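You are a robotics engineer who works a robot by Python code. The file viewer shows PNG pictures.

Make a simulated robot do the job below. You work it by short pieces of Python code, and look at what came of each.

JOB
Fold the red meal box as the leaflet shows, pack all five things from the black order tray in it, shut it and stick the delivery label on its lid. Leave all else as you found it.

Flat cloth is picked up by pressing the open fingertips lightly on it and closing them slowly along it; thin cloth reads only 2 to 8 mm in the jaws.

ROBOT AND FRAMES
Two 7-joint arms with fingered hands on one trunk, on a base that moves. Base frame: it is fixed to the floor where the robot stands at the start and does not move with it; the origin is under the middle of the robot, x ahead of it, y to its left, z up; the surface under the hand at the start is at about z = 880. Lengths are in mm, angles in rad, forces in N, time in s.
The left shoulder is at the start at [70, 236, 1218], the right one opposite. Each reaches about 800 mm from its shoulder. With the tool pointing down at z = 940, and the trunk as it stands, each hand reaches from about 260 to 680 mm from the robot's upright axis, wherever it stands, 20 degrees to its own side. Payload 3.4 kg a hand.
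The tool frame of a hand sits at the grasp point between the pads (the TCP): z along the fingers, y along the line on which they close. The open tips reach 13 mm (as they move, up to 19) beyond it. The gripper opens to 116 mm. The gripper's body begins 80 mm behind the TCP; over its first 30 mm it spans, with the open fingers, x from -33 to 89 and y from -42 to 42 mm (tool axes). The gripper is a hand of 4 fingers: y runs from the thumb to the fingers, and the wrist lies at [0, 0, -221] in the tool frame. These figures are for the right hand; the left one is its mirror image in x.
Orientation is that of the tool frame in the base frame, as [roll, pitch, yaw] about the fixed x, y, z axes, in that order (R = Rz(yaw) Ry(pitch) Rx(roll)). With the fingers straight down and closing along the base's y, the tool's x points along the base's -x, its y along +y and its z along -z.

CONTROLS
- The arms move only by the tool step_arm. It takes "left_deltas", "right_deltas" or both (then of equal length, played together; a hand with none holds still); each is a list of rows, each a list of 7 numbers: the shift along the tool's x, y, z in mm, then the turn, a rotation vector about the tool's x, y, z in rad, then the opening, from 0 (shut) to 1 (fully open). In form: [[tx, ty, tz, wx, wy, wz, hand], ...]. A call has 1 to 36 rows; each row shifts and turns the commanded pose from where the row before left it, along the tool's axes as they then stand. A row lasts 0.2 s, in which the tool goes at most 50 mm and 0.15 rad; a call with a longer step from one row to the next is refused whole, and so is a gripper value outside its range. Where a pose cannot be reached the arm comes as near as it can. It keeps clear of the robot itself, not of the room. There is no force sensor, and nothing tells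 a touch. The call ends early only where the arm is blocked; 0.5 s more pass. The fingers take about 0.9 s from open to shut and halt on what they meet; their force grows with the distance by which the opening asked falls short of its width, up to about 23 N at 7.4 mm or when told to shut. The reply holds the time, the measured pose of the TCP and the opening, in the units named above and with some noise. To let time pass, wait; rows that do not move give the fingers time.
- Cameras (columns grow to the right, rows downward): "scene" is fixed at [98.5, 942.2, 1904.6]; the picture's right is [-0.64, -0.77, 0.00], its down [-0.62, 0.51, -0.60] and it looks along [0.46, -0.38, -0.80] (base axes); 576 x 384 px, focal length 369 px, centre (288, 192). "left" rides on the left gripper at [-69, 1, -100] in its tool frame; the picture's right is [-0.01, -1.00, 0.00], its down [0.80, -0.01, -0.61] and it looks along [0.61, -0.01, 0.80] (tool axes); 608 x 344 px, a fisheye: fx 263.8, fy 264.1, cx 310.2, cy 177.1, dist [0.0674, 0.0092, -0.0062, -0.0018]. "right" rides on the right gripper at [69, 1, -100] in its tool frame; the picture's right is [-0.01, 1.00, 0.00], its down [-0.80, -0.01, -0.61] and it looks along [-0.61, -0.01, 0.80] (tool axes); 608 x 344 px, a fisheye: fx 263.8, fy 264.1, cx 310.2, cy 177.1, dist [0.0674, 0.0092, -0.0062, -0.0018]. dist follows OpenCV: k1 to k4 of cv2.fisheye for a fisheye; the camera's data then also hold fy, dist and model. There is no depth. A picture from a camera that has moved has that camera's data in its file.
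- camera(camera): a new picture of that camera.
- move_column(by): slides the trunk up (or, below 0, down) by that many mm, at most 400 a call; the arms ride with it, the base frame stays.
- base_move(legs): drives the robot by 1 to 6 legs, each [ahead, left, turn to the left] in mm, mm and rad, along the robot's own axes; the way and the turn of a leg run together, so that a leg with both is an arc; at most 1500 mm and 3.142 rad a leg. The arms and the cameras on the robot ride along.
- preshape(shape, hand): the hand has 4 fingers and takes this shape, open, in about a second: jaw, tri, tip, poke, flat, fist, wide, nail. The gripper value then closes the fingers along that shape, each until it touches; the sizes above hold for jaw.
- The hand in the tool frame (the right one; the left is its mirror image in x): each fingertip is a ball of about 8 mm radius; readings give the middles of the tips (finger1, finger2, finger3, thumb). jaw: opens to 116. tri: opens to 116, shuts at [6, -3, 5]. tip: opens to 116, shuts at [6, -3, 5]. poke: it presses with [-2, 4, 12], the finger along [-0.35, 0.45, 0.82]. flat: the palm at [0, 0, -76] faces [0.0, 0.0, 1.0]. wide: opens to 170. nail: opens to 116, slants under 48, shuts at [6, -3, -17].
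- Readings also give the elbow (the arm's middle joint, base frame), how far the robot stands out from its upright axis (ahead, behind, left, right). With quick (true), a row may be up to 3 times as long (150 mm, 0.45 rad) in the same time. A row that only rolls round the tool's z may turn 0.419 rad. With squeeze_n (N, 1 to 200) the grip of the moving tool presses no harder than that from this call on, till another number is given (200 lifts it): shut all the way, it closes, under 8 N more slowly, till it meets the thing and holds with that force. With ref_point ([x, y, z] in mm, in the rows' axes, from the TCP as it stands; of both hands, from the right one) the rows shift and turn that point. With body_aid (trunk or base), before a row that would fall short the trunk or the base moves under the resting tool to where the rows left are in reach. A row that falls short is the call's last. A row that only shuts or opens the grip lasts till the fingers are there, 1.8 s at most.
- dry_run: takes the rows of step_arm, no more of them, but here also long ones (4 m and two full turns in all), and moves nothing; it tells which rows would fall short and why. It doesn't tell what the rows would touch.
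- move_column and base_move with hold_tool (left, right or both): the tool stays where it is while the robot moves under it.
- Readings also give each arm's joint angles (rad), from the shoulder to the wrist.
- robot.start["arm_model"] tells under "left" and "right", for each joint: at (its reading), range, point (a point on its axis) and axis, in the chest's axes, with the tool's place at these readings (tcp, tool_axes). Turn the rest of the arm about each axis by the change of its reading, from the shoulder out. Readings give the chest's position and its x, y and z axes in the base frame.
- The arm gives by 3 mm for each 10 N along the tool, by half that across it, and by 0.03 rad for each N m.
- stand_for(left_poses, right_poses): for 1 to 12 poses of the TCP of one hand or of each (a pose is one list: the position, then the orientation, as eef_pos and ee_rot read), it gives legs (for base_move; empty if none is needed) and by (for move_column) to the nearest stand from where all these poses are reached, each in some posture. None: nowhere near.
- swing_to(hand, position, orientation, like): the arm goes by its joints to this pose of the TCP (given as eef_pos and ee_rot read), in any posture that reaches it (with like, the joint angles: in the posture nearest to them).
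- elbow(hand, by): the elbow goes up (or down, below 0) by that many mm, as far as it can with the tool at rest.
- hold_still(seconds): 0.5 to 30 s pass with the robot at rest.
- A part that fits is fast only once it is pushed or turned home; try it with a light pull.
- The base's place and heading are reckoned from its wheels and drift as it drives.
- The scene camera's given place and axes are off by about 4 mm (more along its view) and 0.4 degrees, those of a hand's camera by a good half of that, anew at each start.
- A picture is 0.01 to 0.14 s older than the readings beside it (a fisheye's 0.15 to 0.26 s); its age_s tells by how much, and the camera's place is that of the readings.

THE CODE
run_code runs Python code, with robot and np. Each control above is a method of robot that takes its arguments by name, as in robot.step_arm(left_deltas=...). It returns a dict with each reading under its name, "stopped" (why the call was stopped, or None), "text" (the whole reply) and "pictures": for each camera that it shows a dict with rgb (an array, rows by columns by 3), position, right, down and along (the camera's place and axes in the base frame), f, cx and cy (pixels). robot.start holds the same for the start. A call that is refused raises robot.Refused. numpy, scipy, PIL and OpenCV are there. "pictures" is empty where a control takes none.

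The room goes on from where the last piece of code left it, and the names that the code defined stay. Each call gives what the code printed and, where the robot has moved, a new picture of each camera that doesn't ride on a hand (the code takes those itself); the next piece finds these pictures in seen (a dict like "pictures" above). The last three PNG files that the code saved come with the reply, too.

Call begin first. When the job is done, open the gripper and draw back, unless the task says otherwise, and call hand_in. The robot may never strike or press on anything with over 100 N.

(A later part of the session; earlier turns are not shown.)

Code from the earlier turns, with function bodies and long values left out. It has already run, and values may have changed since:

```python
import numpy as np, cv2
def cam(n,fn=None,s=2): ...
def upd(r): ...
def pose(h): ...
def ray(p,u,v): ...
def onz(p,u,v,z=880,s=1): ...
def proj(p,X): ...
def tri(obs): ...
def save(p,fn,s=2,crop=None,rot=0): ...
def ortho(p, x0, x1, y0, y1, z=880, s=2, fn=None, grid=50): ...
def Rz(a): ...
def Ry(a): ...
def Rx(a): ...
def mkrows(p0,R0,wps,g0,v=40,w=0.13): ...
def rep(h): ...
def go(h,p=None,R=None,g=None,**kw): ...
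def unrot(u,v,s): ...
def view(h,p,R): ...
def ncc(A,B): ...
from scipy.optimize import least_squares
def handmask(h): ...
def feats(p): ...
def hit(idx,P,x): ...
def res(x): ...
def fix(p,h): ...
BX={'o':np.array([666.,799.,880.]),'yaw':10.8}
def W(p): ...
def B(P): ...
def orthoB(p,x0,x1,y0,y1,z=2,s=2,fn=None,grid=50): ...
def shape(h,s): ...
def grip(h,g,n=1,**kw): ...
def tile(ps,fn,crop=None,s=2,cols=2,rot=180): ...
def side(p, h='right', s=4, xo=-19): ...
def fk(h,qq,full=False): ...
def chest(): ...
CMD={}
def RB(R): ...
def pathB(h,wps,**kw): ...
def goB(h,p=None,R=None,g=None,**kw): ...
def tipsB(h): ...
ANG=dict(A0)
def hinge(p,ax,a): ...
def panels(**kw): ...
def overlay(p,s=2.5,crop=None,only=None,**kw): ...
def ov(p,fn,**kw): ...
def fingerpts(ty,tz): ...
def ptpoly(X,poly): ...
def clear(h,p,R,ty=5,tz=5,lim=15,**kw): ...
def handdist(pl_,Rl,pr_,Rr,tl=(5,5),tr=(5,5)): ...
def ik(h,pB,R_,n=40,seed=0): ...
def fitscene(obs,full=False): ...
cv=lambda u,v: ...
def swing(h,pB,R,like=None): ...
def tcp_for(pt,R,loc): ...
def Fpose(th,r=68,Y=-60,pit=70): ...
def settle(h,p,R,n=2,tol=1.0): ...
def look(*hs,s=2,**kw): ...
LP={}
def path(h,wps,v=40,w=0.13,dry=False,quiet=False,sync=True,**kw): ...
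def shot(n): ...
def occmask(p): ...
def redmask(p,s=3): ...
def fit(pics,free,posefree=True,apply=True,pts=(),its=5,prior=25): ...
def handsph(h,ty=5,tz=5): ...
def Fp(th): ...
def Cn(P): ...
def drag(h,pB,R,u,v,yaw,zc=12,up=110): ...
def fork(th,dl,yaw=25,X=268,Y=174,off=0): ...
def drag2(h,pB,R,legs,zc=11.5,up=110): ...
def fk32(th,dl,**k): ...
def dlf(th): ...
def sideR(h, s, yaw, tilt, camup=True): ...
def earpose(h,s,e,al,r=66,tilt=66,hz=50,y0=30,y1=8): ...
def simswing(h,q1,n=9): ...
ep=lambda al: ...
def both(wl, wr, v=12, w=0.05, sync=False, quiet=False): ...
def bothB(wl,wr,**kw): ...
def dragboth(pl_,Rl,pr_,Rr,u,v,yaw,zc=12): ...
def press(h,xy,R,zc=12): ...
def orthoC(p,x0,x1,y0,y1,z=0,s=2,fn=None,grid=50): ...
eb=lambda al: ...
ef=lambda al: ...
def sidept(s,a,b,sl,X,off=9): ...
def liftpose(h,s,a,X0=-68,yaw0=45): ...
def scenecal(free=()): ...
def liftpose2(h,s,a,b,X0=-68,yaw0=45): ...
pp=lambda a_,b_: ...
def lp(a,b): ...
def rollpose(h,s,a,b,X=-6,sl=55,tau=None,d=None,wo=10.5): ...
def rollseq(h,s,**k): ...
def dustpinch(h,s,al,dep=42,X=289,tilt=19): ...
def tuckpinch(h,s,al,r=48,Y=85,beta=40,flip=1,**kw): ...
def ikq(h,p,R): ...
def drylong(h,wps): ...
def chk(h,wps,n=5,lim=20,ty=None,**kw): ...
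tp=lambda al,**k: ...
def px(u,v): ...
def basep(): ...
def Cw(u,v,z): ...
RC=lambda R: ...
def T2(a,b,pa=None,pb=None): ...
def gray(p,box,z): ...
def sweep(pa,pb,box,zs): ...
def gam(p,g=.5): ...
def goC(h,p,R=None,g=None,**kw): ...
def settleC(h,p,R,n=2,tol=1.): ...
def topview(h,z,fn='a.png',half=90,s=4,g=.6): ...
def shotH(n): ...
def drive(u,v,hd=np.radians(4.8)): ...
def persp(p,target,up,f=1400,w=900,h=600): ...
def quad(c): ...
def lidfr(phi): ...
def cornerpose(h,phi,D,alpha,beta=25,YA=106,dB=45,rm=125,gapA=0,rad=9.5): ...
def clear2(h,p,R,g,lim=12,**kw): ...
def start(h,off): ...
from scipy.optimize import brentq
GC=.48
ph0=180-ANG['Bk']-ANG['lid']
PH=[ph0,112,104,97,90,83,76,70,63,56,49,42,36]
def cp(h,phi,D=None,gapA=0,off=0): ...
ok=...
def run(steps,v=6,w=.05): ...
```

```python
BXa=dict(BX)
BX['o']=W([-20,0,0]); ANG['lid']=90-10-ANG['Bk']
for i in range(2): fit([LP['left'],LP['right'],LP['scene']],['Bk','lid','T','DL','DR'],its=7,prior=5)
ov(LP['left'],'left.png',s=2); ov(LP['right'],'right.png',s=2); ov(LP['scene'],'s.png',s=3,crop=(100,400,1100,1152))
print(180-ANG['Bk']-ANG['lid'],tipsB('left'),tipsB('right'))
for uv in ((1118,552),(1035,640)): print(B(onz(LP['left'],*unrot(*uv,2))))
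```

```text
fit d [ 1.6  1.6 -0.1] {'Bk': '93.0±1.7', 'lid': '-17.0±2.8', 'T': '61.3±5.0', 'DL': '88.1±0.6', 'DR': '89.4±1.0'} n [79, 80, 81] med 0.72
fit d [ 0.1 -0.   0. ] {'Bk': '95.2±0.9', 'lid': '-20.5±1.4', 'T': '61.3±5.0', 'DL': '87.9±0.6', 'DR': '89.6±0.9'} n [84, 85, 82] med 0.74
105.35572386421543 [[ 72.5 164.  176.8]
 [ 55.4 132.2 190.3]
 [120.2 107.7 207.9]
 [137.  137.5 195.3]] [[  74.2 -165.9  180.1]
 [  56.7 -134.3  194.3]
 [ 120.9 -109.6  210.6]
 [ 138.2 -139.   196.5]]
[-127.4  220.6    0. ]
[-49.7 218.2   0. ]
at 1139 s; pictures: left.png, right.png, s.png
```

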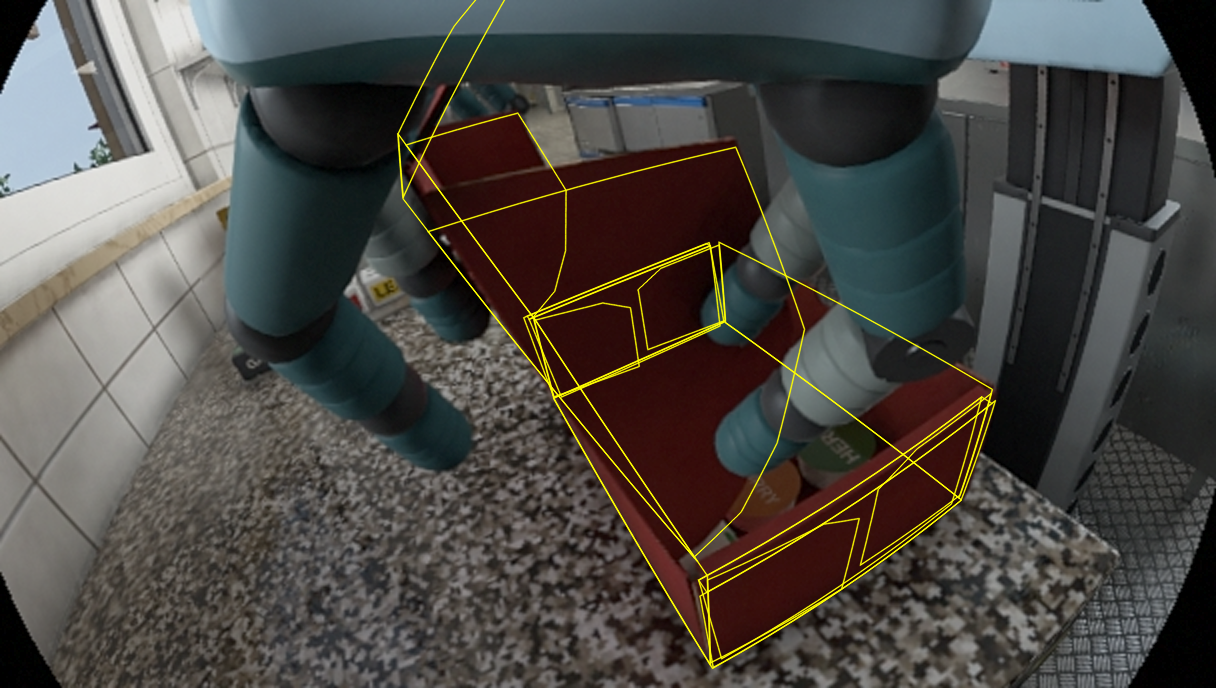

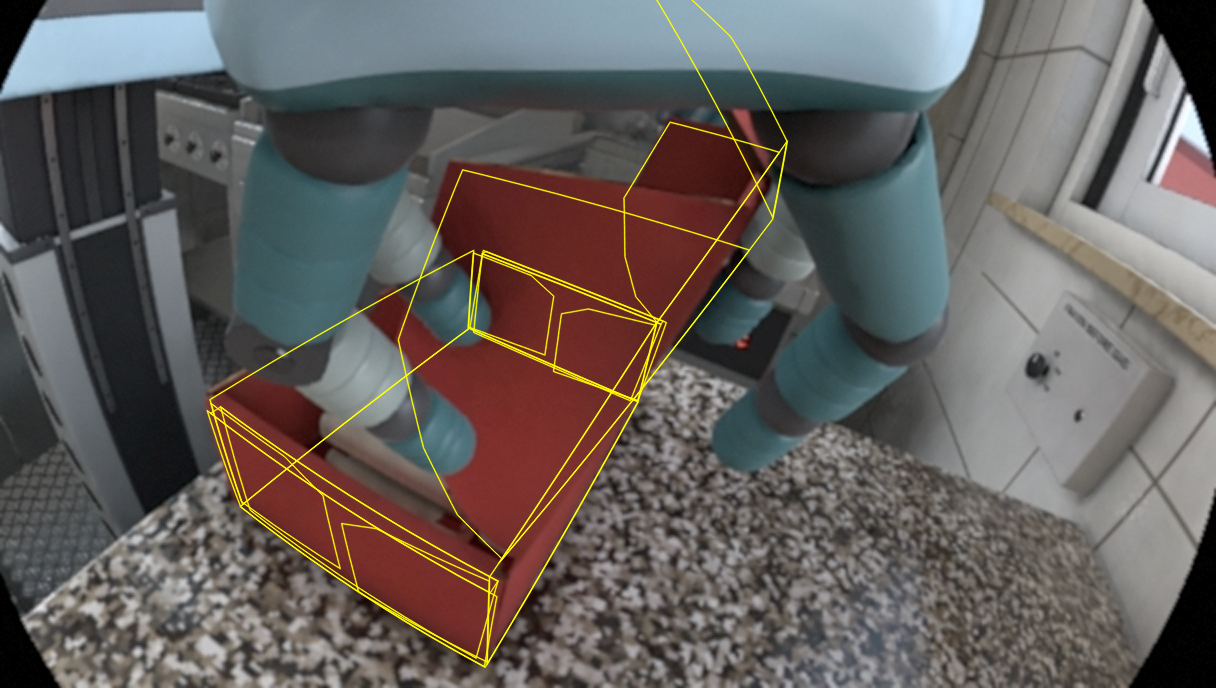

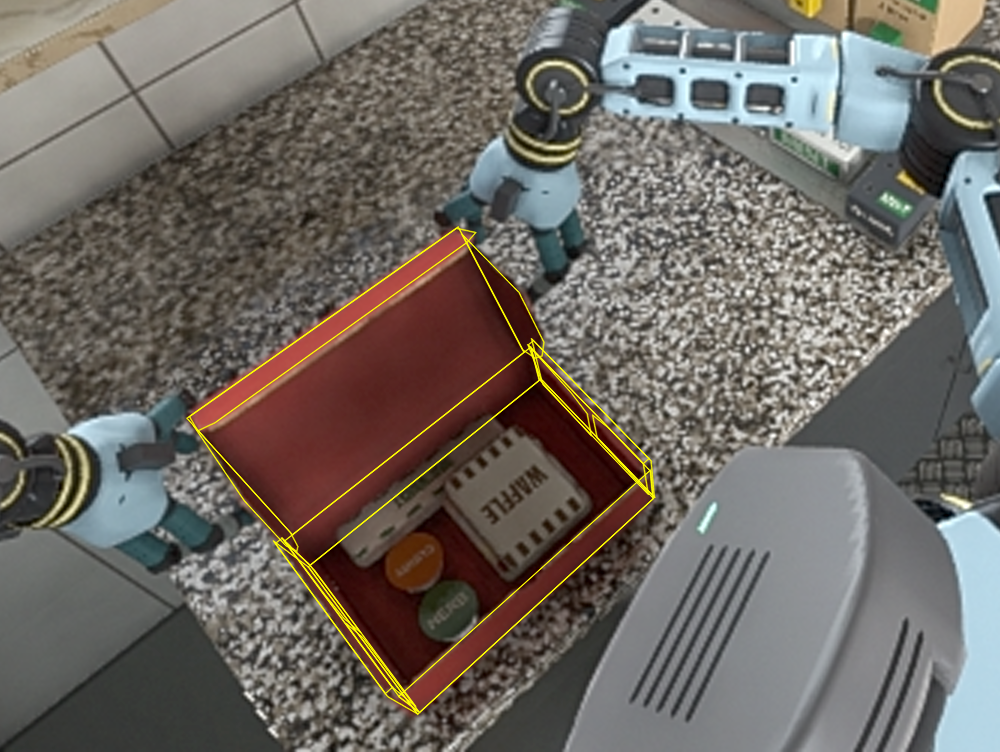

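```python
def cmdB(h): return B(CMD[h][0]),Rz(-BX['yaw'])@CMD[h][1]
d=np.array([-.19,0,-.98])*9
bothB([(cmdB('left')[0]+d,None)],[(cmdB('right')[0]+d,None)],v=3)
upd(robot.hold_still(seconds=.5))
ANG.update(Bk=87,lid=180-101-87)
for h in('left','right','scene'): LP[h]=shot(h)
for i in range(2): fit([LP['left'],LP['right'],LP['scene']],['Bk','lid','T','DL','DR'],its=7,prior=3)
ov(LP['left'],'left.png',s=2); ov(LP['right'],'right.png',s=2); ov(LP['scene'],'s.png',s=3,crop=(100,400,1100,1152))
print(180-ANG['Bk']-ANG['lid'],tipsB('left'),tipsB('right'),B(BXa['o']))
```

```text
left atB [ 94.7 137.3 188.8] errB [-1.4  0.4 -0.6] w 55.2
right atB [  97.2 -137.7  192.2] errB [0.7 2.1 2.8] w 55.2
fit d [ 0.  -0.1  0. ] {'Bk': '95.4±1.1', 'lid': '-19.7±1.8', 'T': '61.3±3.0', 'DL': '88.3±0.8', 'DR': '90.7±0.9'} n [78, 80, 78] med 0.63
fit d [-0. -0.  0.] {'Bk': '96.1±0.7', 'lid': '-20.9±1.2', 'T': '61.3±3.0', 'DL': '87.9±0.7', 'DR': '90.8±0.8'} n [82, 80, 79] med 0.64
104.72509102529669 [[ 71.4 163.5 169. ]
 [ 54.5 132.5 181.6]
 [118.2 107.7 199.6]
 [136.  137.  187.5]] [[  73.8 -164.4  173. ]
 [  55.7 -134.2  186.1]
 [ 122.1 -106.9  201.3]
 [ 137.9 -137.6  189.3]] [18.3 -1.4  0. ]
at 1141 s; pictures: scene, left.png, right.png, s.png
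```

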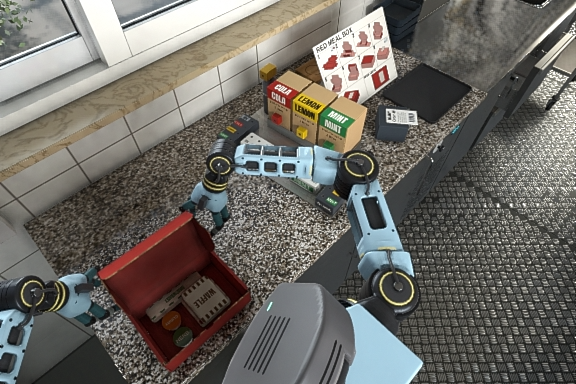

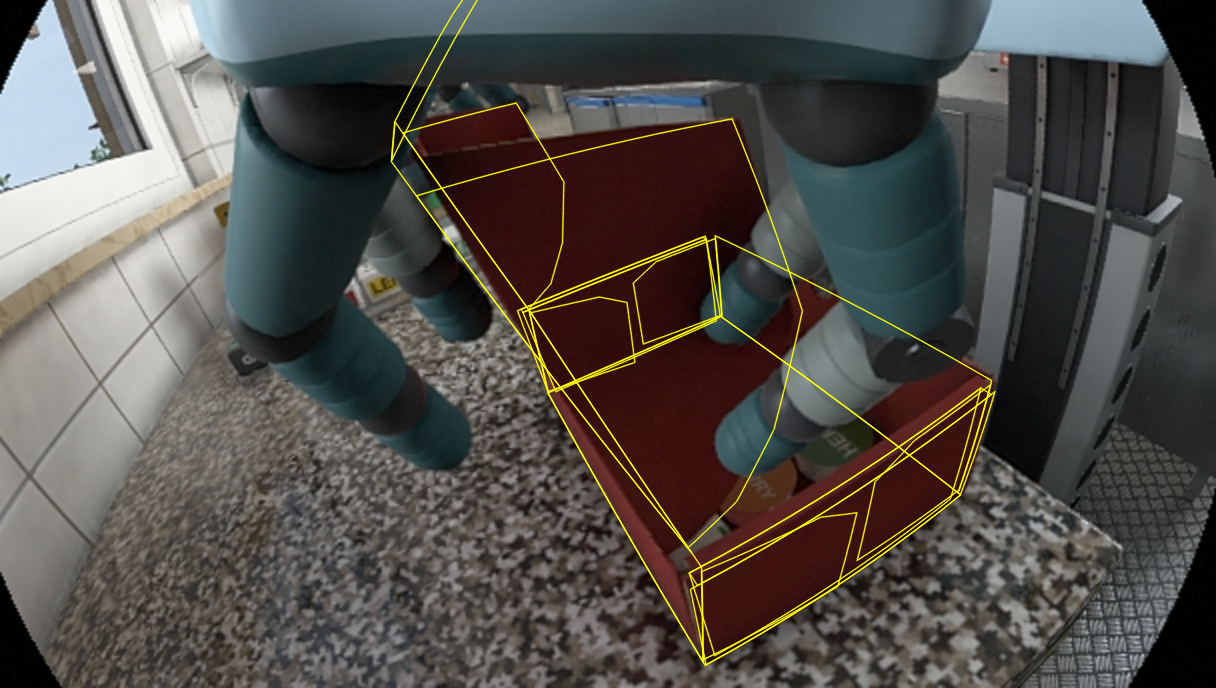

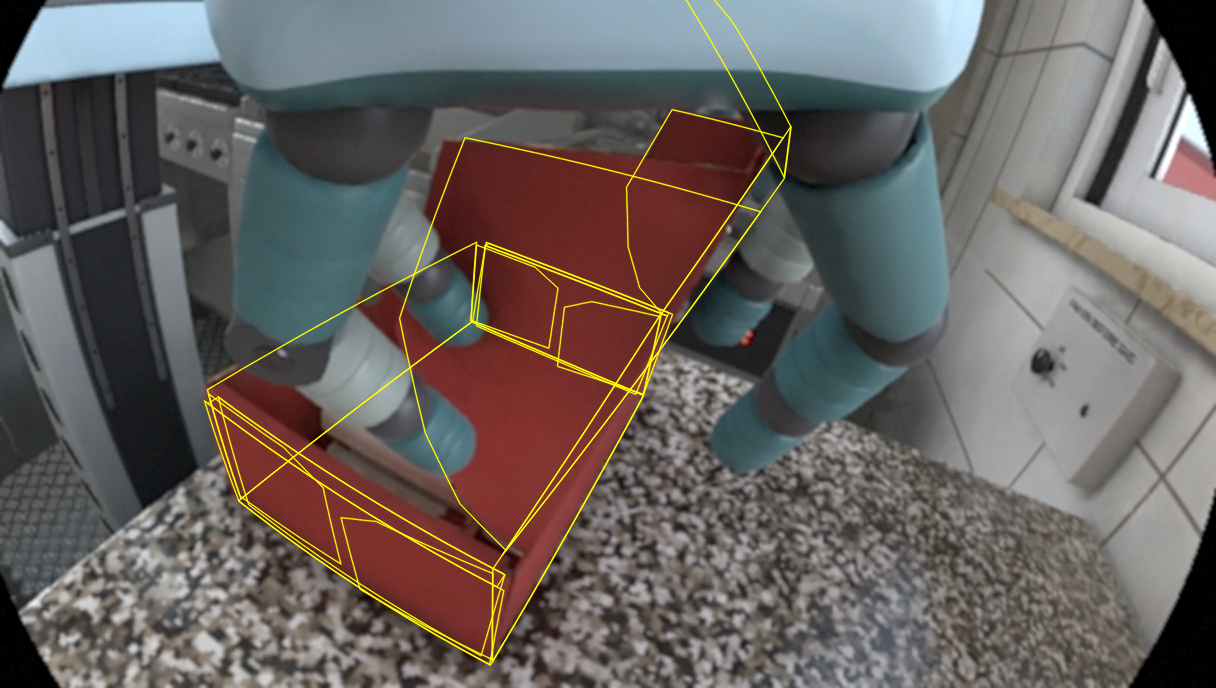

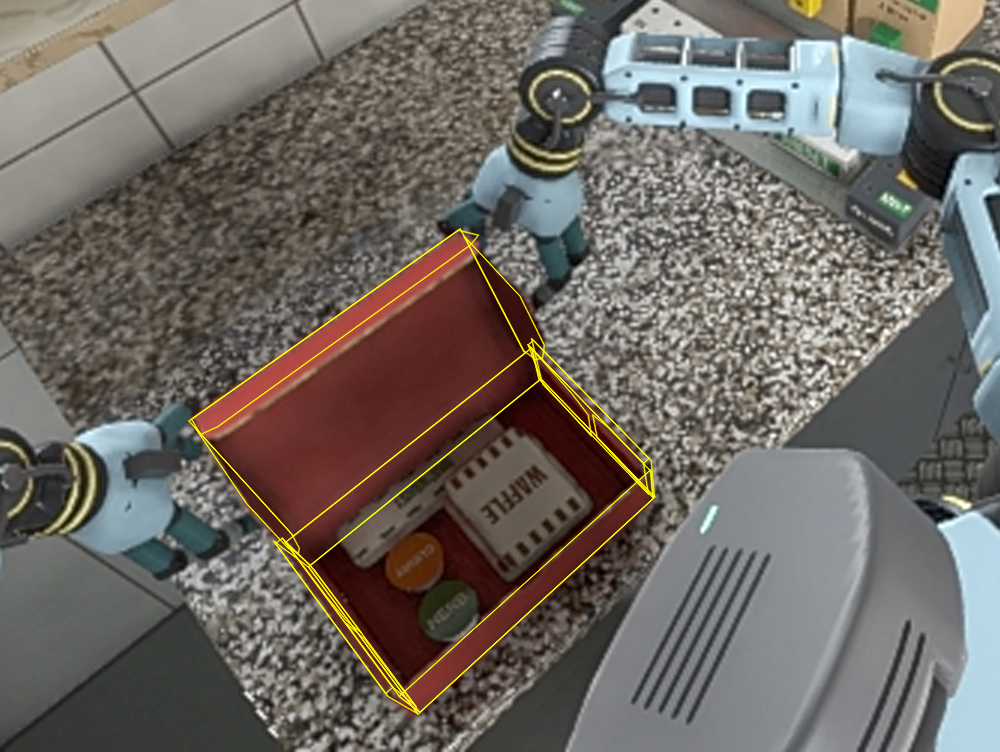

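```python
pl_,pr_=LP['left'],LP['right']
ANG.update(Bk=87,lid=180-98-87,T=62)
pts=[(pl_,'DL',5,*unrot(418,155,2)),(pl_,'DL',4,*unrot(733,120,2)),(pr_,'DR',5,*unrot(757,168,2)),(pr_,'DR',4,*unrot(443,143,2)),(pl_,'lid',3,*unrot(668,555,2))]
def ff(x):
    P=panels(Bk=x[0],lid=x[1],DL=x[2],DR=x[3]); return np.concatenate([proj(p,W(P[n][i]))-np.array([u,v]) for p,n,i,u,v in pts])
so=least_squares(ff,[87,-5,89,89]); print(so.x,180-so.x[0]-so.x[1],so.fun)
ANG.update(Bk=so.x[0],lid=so.x[1],DL=so.x[2],DR=so.x[3])
ov(gam(pl_),'left.png',s=2); ov(gam(pr_),'right.png',s=2); ov(LP['scene'],'s.png',s=3,crop=(100,400,1100,1152))
o,er,en=lidfr(180-ANG['Bk']-ANG['lid'])
for h in('left','right'): print([np.round([(t-o)@er,(t-o)@en,t[1]],1).tolist() for t in tipsB(h)])
```

```text
[88.8 -8.2 92.7 88.2] 99.3385165679087 [ -6.2  -8.8   0.4  -3.7   5.1 -10.8  -0.7  -3.1   0.1  -4.5]
[[83.9, 30.7, 163.5], [93.6, 49.5, 132.5], [121.7, -10.5, 107.7], [112.6, -30.0, 137.0]]
[[88.1, 29.0, -164.4], [98.1, 49.0, -134.2], [123.9, -14.0, -106.9], [114.6, -31.6, -137.6]]
at 1141 s; pictures: left.png, right.png, s.png
```

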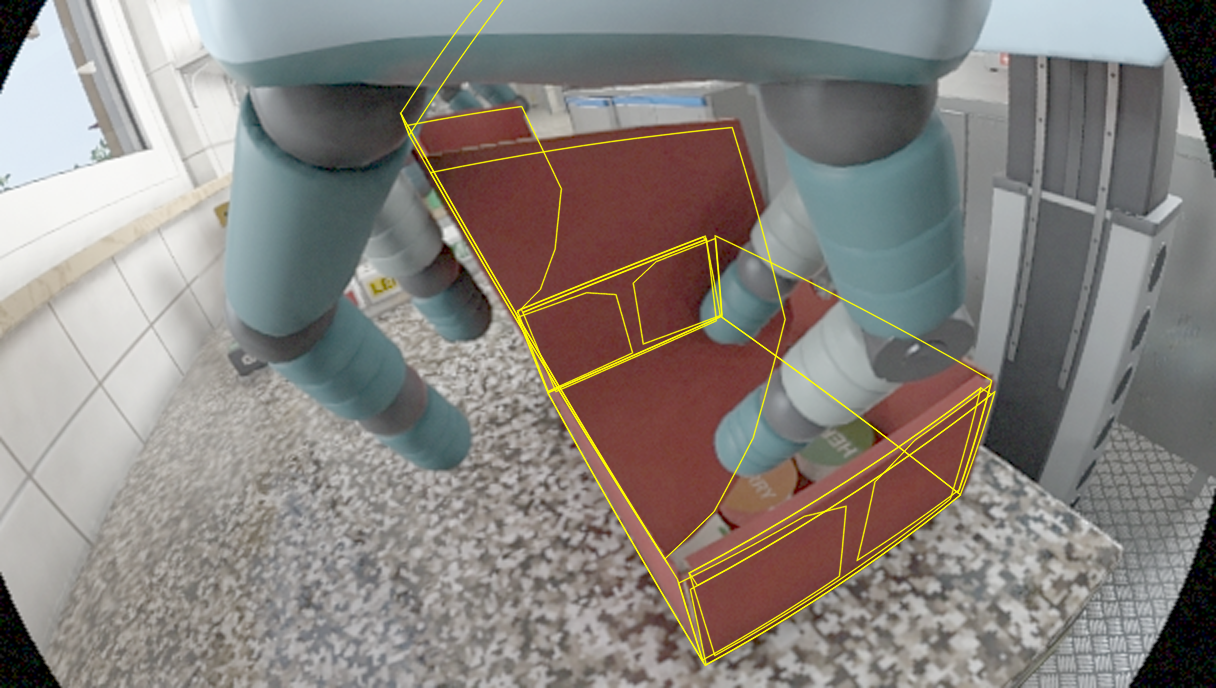

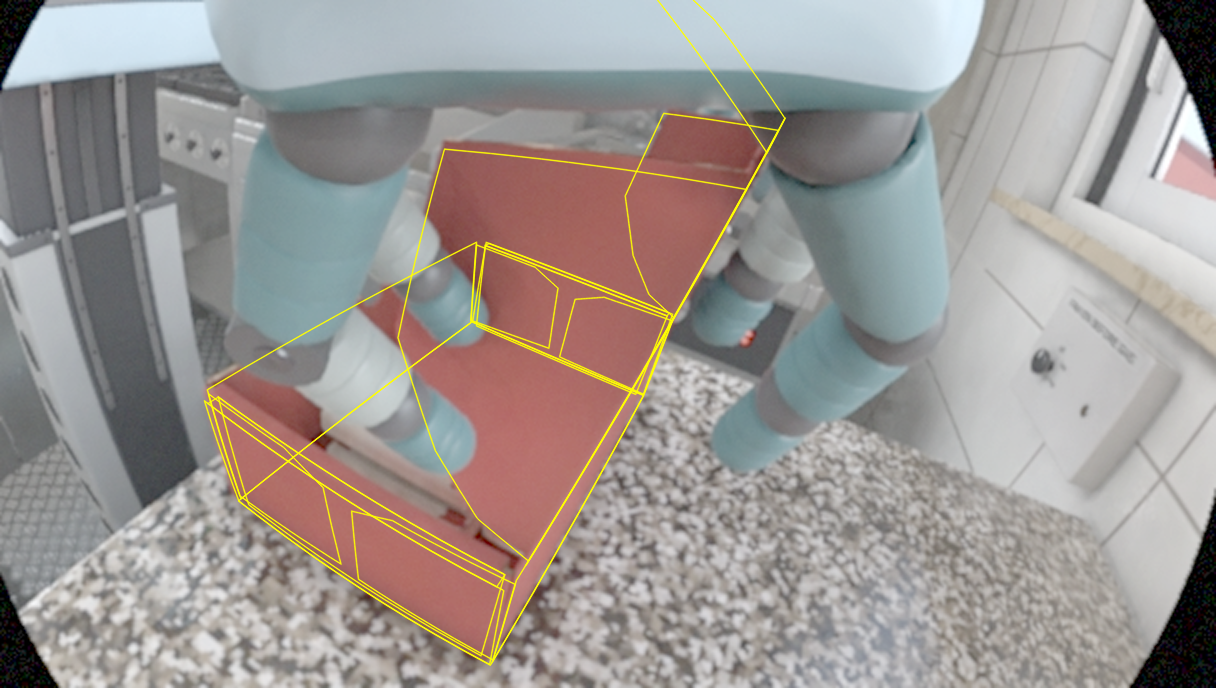

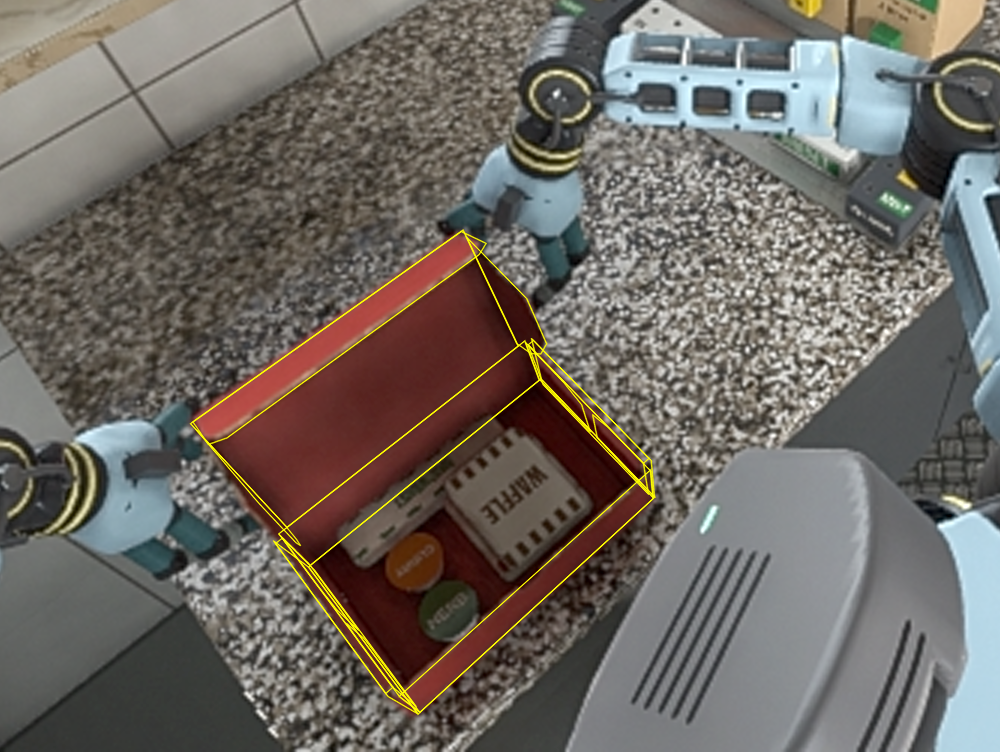

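```python
ANG['Bk']=88.5
def cp(h,phi,D=91,gapA=1.5,off=0):
    al=phi+np.interp(phi,[40,99.5],[9,-14.5]); rB=np.interp(phi,[40,99.5],[88,96])
    f=lambda dB,rm:cornerpose(h,phi,D,al,beta=25,rm=rm,dB=dB,gapA=gapA,YA=107)
    dB=brentq(lambda d:f(d,110)[2]-GC,10,70); dr=f(dB,110)[3]; p,R,g,dr=f(dB,rB+dr/2); cp.info=(round(dB),round(dr),round(D))
    return p+np.array([0,off*(1 if h=='left' else -1),0]),R
PH=[99.5,94,88,82,75,68,61,54,48,43]
print(cmdB('left')[0],cmdB('right')[0])
for phi in PH:
    p,R=cp('left',phi); print(round(phi),p,cp.info,clear2('left',p,R,GC,lid=180-phi-ANG['Bk'],DL=cp.info[2],lim=14))
ok=all([drylong(h,[cp(h,phi) for phi in PH]) for h in('left','right')])
run([(94,{}),(88,{}),(82,{}),(76,{})],v=5)
upd(robot.hold_still(seconds=.5)); ANG.update(lid=180-76-ANG['Bk'],DL=91,DR=91)
look('scene','left','right')
```

```text
[ 96.3 136.9 189.4] [  96.3 -139.7  189.4]
100 [ 95.3 136.8 190.8] (50, 28, 91) lid 2t, lid -2f, T -1f, DL 1t, DL 3f
94 [ 84.1 136.8 188.8] (51, 26, 91) lid 2t, lid -2f, T -1f, DL 1t, DL 4f
88 [ 72.4 136.8 185.3] (52, 23, 91) lid 2t, lid -1f, T -0f, DL 1t, DL 3f
82 [ 61.4 136.8 180.5] (53, 20, 91) lid 2t, lid -0f, T 2f, DL 1t, DL 3f
75 [ 49.7 136.8 173.5] (54, 17, 91) lid 2t, lid 1f, T 3f, DL 1t, DL 4f
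68 [ 39.4 136.8 165.3] (54, 14, 91) lid 2t, lid 3f, T 5f, DL 1t, DL 4f
61 [ 30.5 136.7 155.9] (55, 11, 91) lid 2t, lid 6f, T 8f, DL 1t, DL 6f
54 [ 23.3 136.7 145.7] (55, 8, 91) lid 2t, lid 7f, T 10f, DL 1t, DL 8f
48 [ 18.4 136.7 136.5] (56, 5, 91) lid 2t, lid 8f, T 13f, DL 1t, DL 9f
43 [ 15.2 136.7 128.6] (56, 3, 91) lid 2t, lid 8f, L 12t, L1 11t, L2 11t, DL 1t, DL 9f
every row is in reach
every row is in reach
left atB [ 50.3 137.4 171.9] errB [-1.   0.6 -2.7] w 55.9
right atB [  50.4 -134.9  177. ] errB [-0.9  1.8  2.4] w 55.3
at 1145 s; pictures: scene, s.png, left.png, right.png
```

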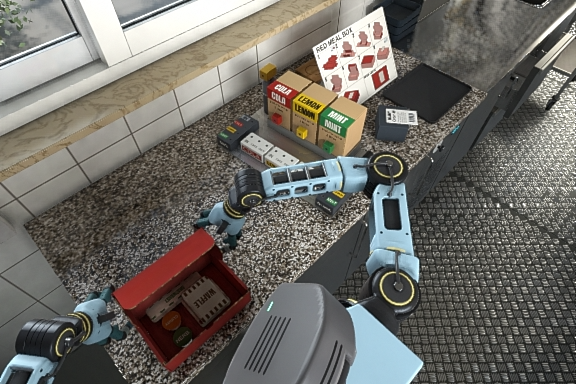

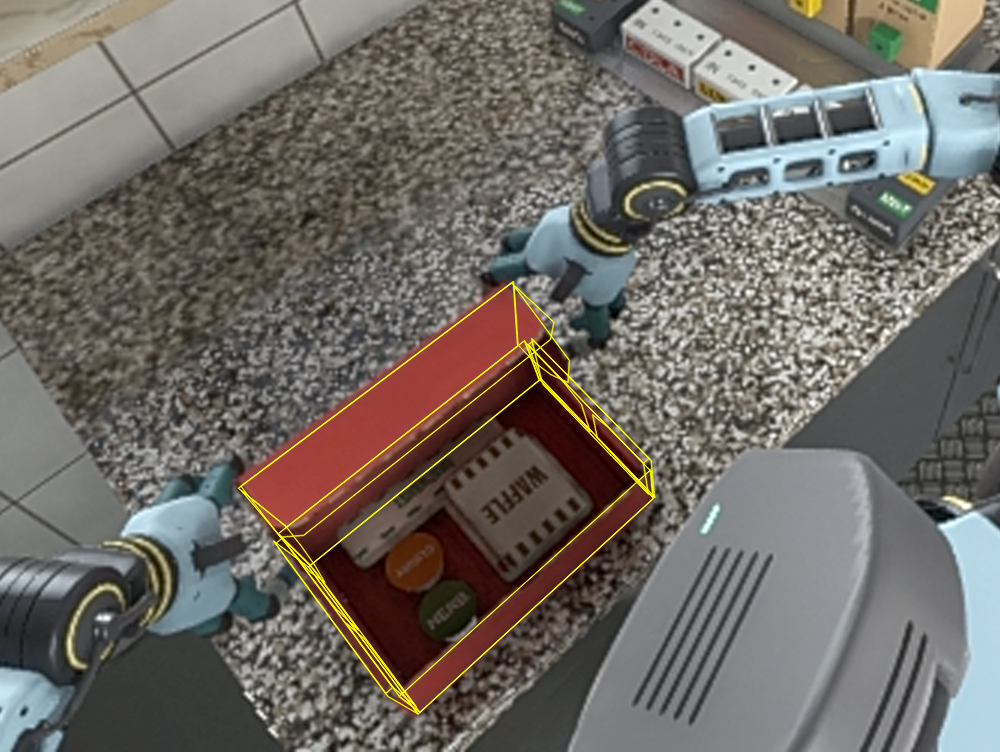

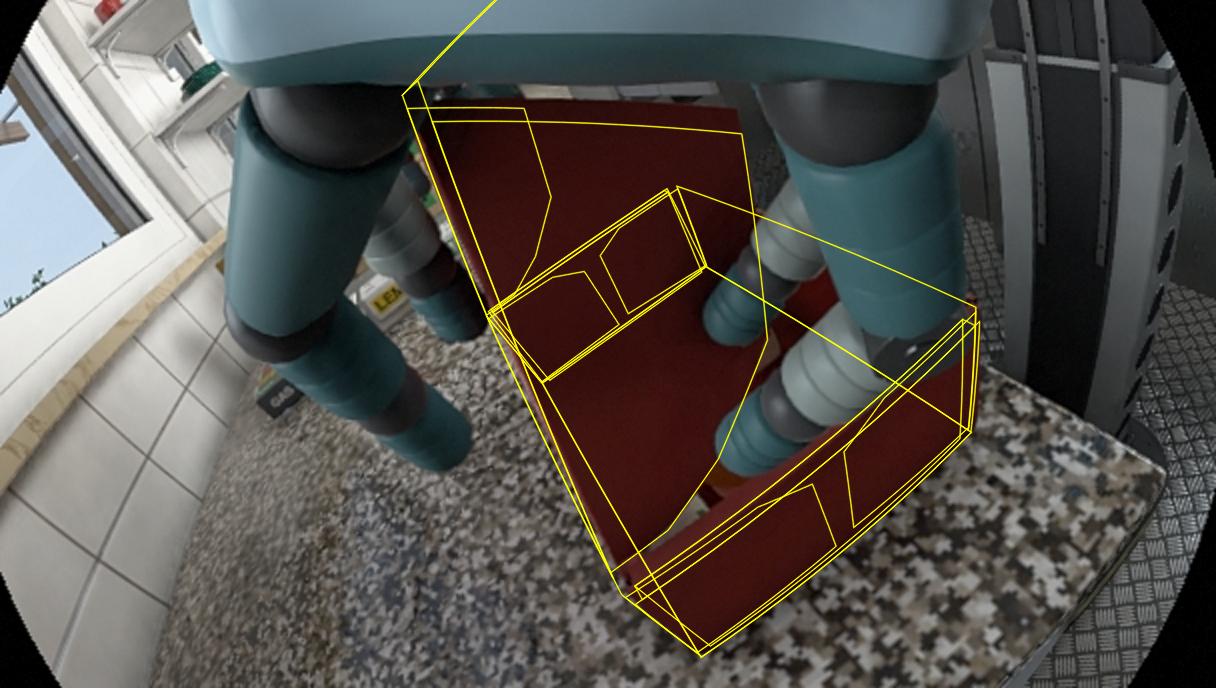

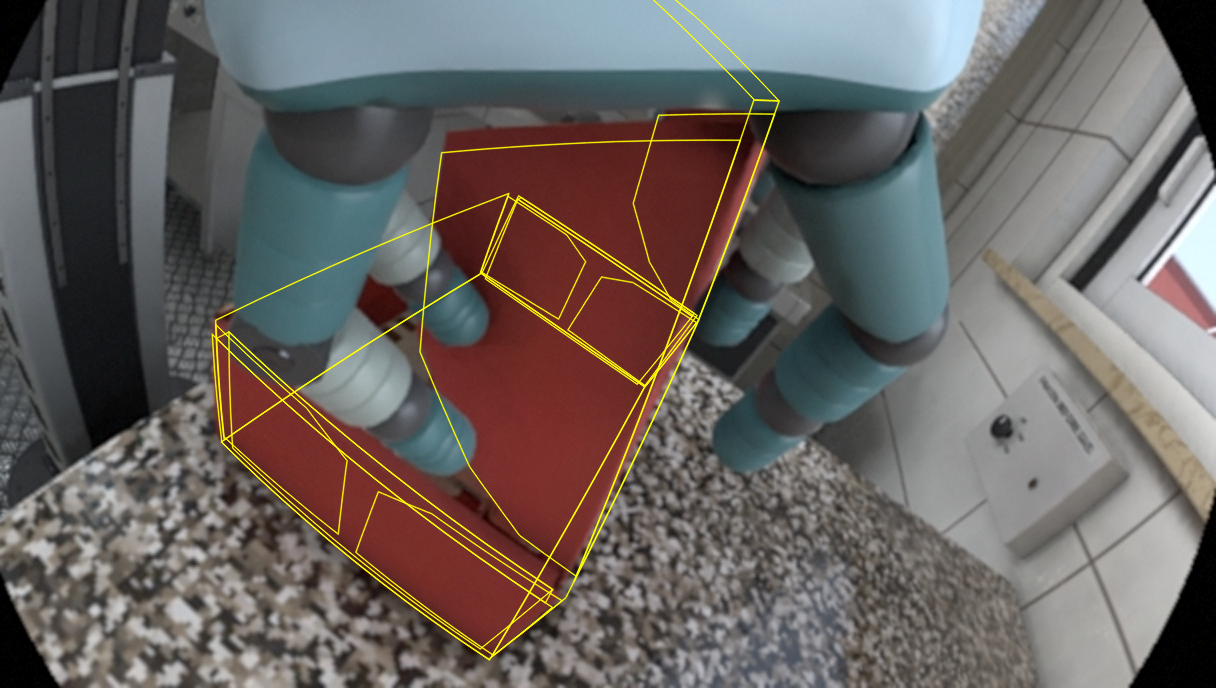

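```python
run([(70,{}),(64,{}),(58,{})],v=4)
upd(robot.hold_still(seconds=.5)); ANG.update(lid=180-59-ANG['Bk'])
look('scene','left','right'); save(gam(LP['left']),'left.png',rot=180); save(gam(LP['right']),'right.png',rot=180)
```

```text
left atB [ 26.7 136.6 149.6] errB [-0.5 -0.1 -2. ] w 56.1
right atB [  27.  -134.7  153. ] errB [-0.3  2.   1.4] w 55.3
at 1148 s; pictures: scene, s.png, left.png, right.png
```

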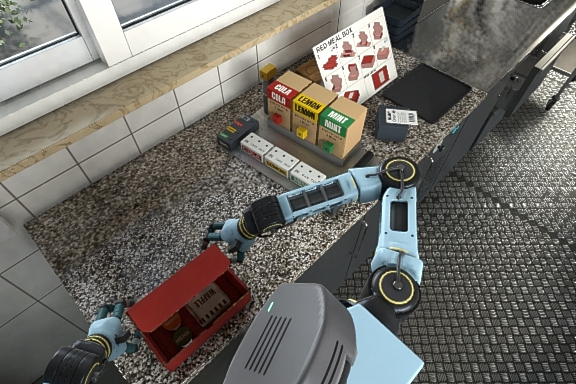

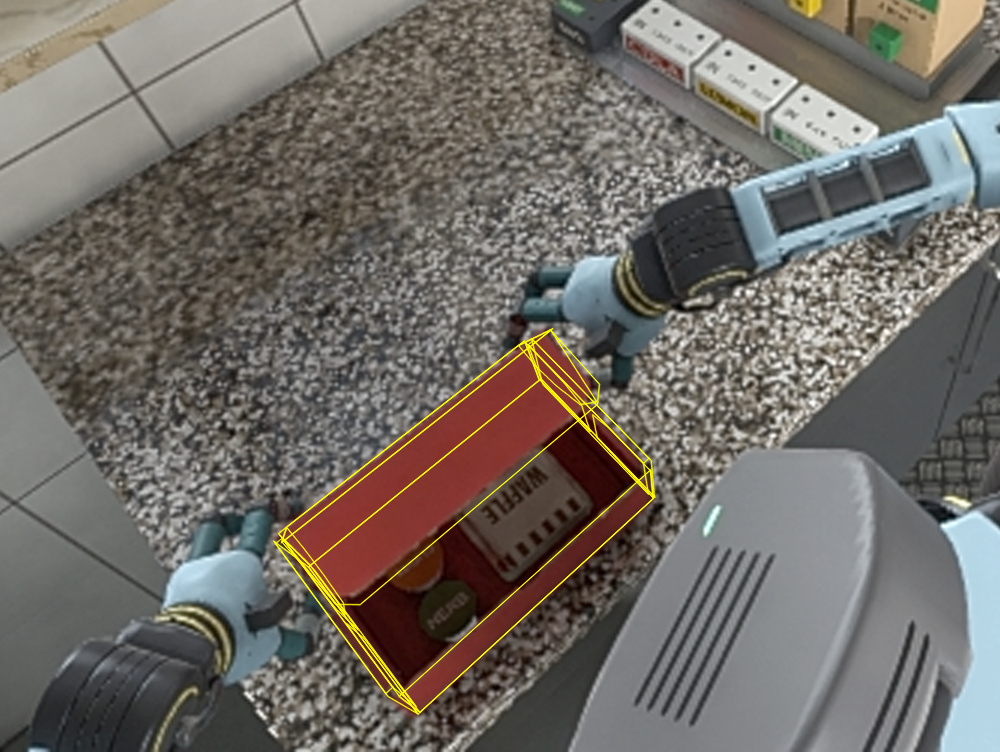

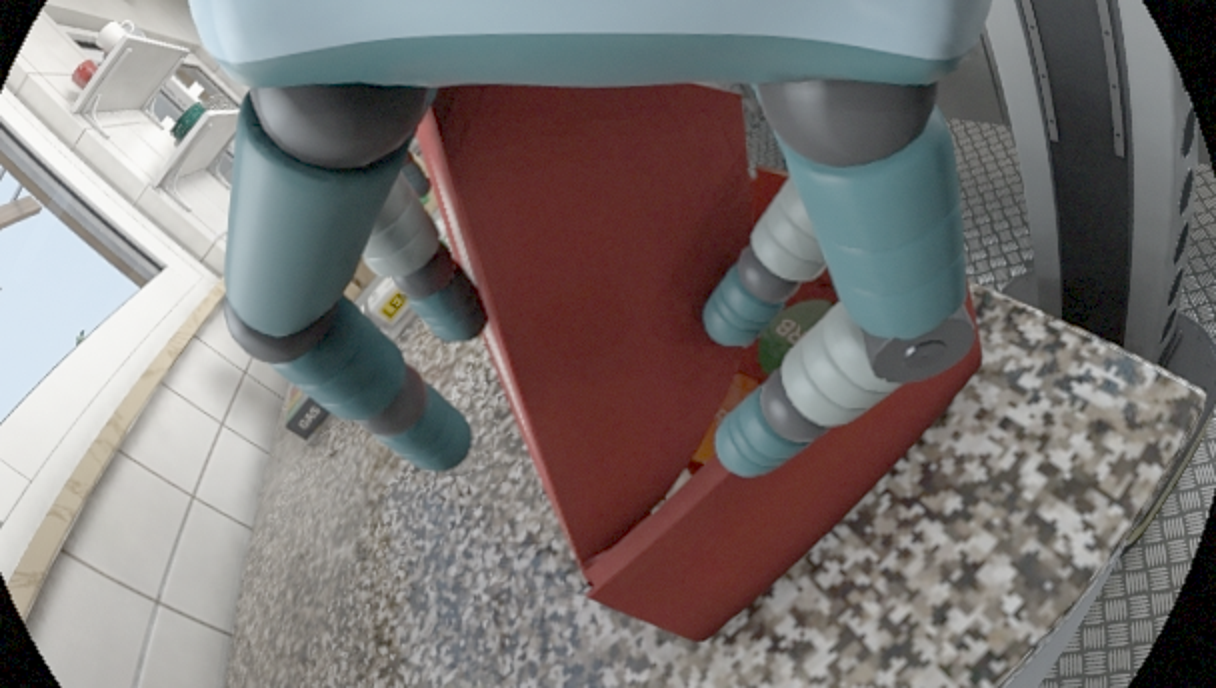

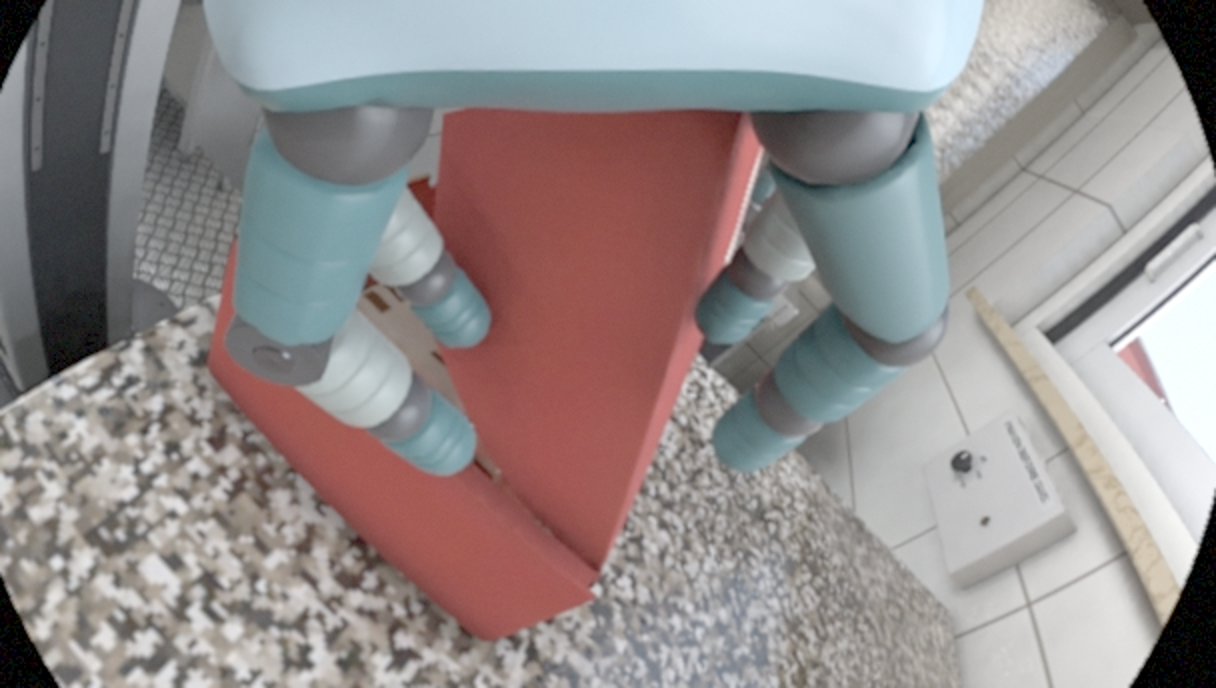

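```python
run([(53,{}),(48,{}),(43,{})],v=4)
upd(robot.hold_still(seconds=.5)); ANG.update(lid=180-45-ANG['Bk'])
look('scene','left','right'); save(gam(LP['left']),'left.png',rot=180); save(gam(LP['right']),'right.png',rot=180)
fit([LP['left'],LP['right'],LP['scene']],['lid','T'],its=7,prior=5,apply=False); rep('left'); rep('right')
```

```text
left atB [ 14.5 137.5 126.5] errB [-0.7  0.7 -2.1] w 55.3
right atB [  14.1 -136.   130.3] errB [-1.   0.8  1.7] w 55.3
fit d [-1.7  0.4 -0. ] {'lid': '48.3±2.0', 'T': '62.0±5.0'} n [39, 42, 43] med 0.57
left [ 530.1 1094.5 1006.5] x [-0.49, -0.87, 0.05] y [-0.63, 0.31, -0.72] z [0.61, -0.38, -0.7] w 55.3 q [1.47, 1.34, -1.75, 2.36, -2.26, 0.7, 0.74]
right [ 549.2  823.1 1010.6] x [0.62, -0.79, -0.05] y [-0.58, -0.41, -0.71] z [0.53, 0.47, -0.71] w 55.4 q [1.5, 1.16, -1.75, 2.34, -2.33, 0.78, 0.9]
at 1151 s; pictures: scene, s.png, left.png, right.png
```

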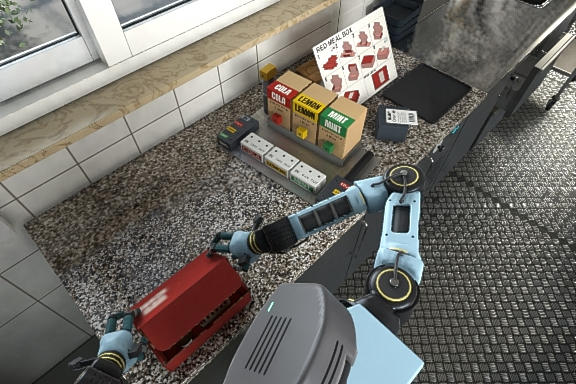

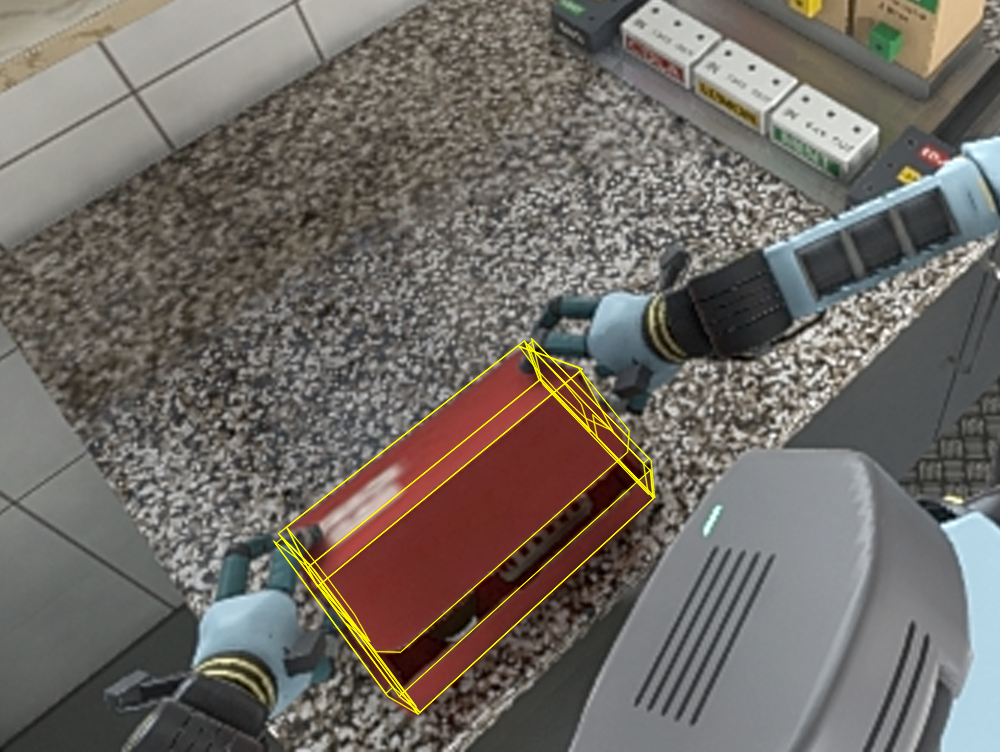

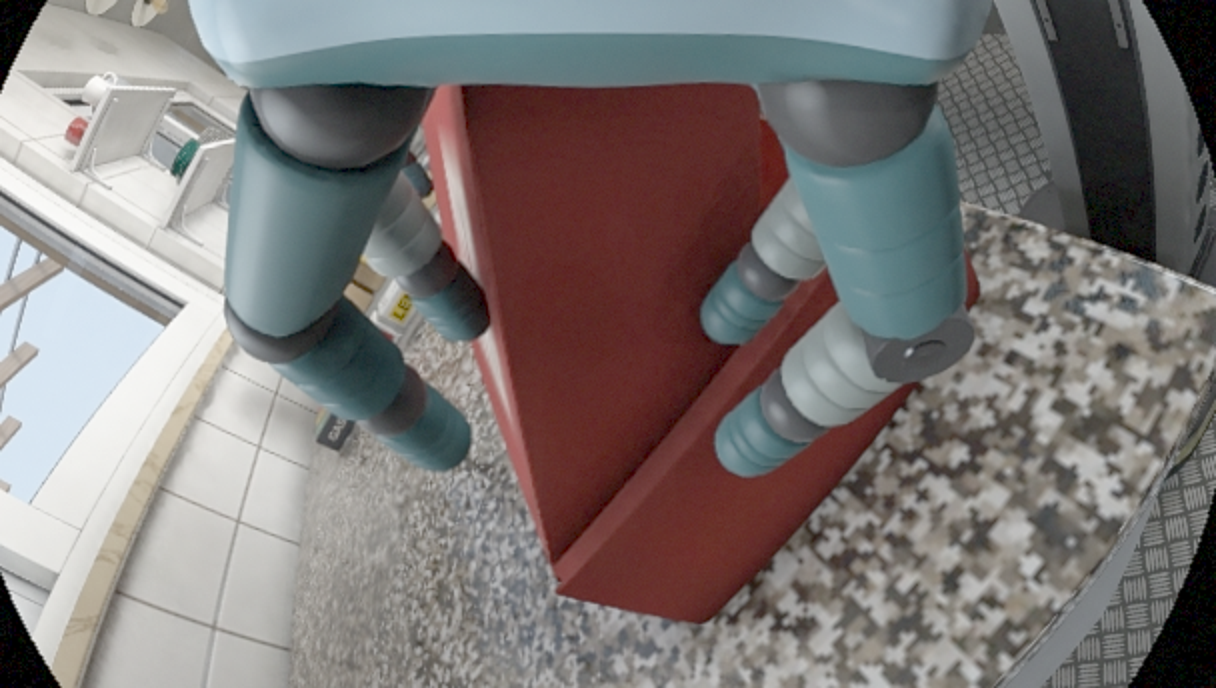

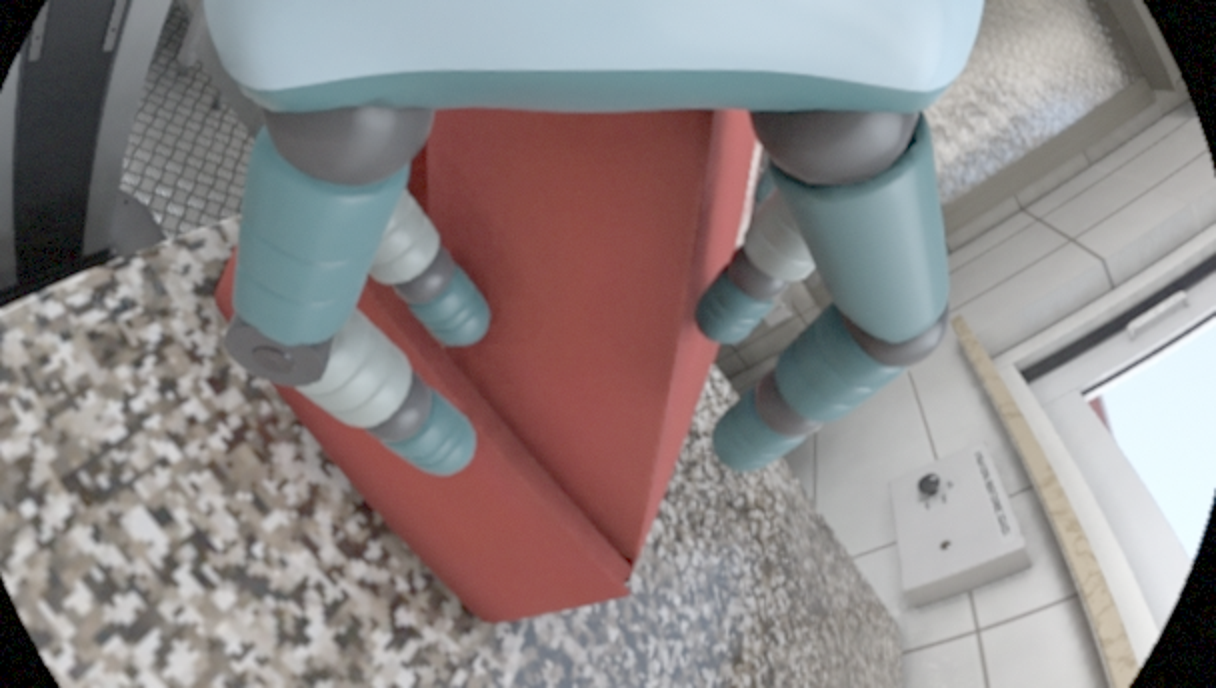

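```python
ANG.update(lid=180-44-ANG['Bk'],DL=87,DR=87,T=62)
def Apose(h,phi,f,r=92,YA=107):
    s=1 if h=='left' else -1; p0,R0=cp(h,43); o,er,en=lidfr(43)
    tips=[np.array([x,y*(8+58*GC),5]) for x in(19,-19) for y in(1,-1)]; loc=min(tips,key=lambda t:s*(p0+R0@t)[1])
    R=Ry(22*f)@Rz(s*42*f)@R0
    o,er,en=lidfr(phi); A=o+er*r-en*11+np.array([0,s*YA,0]); return A-R@loc,R
for h in('left',):
    for phi,f in ((43,0),(42,.3),(40,.6),(36,1),(28,1),(20,1),(14,1)):
        p,R=Apose(h,phi,f); print(phi,f,p,R[:,2],R[:,0],'wr %.0f'%np.linalg.norm(p-221*R[:,2]-np.array([-379,220,356])),clear2(h,p,R,GC,lid=180-phi-ANG['Bk'],lim=14))
SEQ=[(42,.3),(40,.6),(36,1),(28,1),(20,1),(14,1)]
for h in('left','right'): drylong(h,[Apose(h,*s_) for s_ in SEQ])
```

```text
43 0 [ 14.6 137.7 129.1] [ 0.6 -0.4 -0.7] [-0.5 -0.8  0.1] wr 277 lid 2t, lid 8f, L 12t, L1 12t, L2 12t, DL -2t, DL 5f
42 0.3 [  4.5 133.9 130.6] [ 0.6 -0.3 -0.8] [-0.3 -0.9  0.1] wr 265 lid 2t, lid 9f, lid 12b, T 10f, T 13b, DL -8t, DL -8f
40 0.6 [ -5.3 128.7 132.4] [ 0.5 -0.1 -0.8] [-0.1 -1.   0.1] wr 269 lid 2t, lid 11f, lid 14b, T -7f, T 8b, DL 4t, DL 1f
36 1 [-16.8 120.3 134.6] [ 0.4  0.1 -0.9] [ 0.2 -1.  -0. ] wr 299 lid 2t, lid 10f, T -8f, DL -1t, DL -1f
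28 1 [-24.9 120.3 124.6] [ 0.4  0.1 -0.9] [ 0.2 -1.  -0. ] wr 292 lid 2t, lid 8f, T -11f, DL -0t, DL 3f
20 1 [-31.5 120.3 113.5] [ 0.4  0.1 -0.9] [ 0.2 -1.  -0. ] wr 288 lid 2t, lid 7f, T -10f, FL 8t, L 5t, L1 5t, L2 6t, DL 1t, DL 5f
14 1 [-35.4 120.3 104.6] [ 0.4  0.1 -0.9] [ 0.2 -1.  -0. ] wr 285 F 12t, F 12f, lid 2t, lid 4f, T -9f, FL -0t, FL 11f, L -3t, L 9f, L1 -4t, L1 8f, L2 -3t, L2 9f, DL 2t, DL 7f
every row is in reach
every row is in reach
at 1151 s; pictures: scene
```

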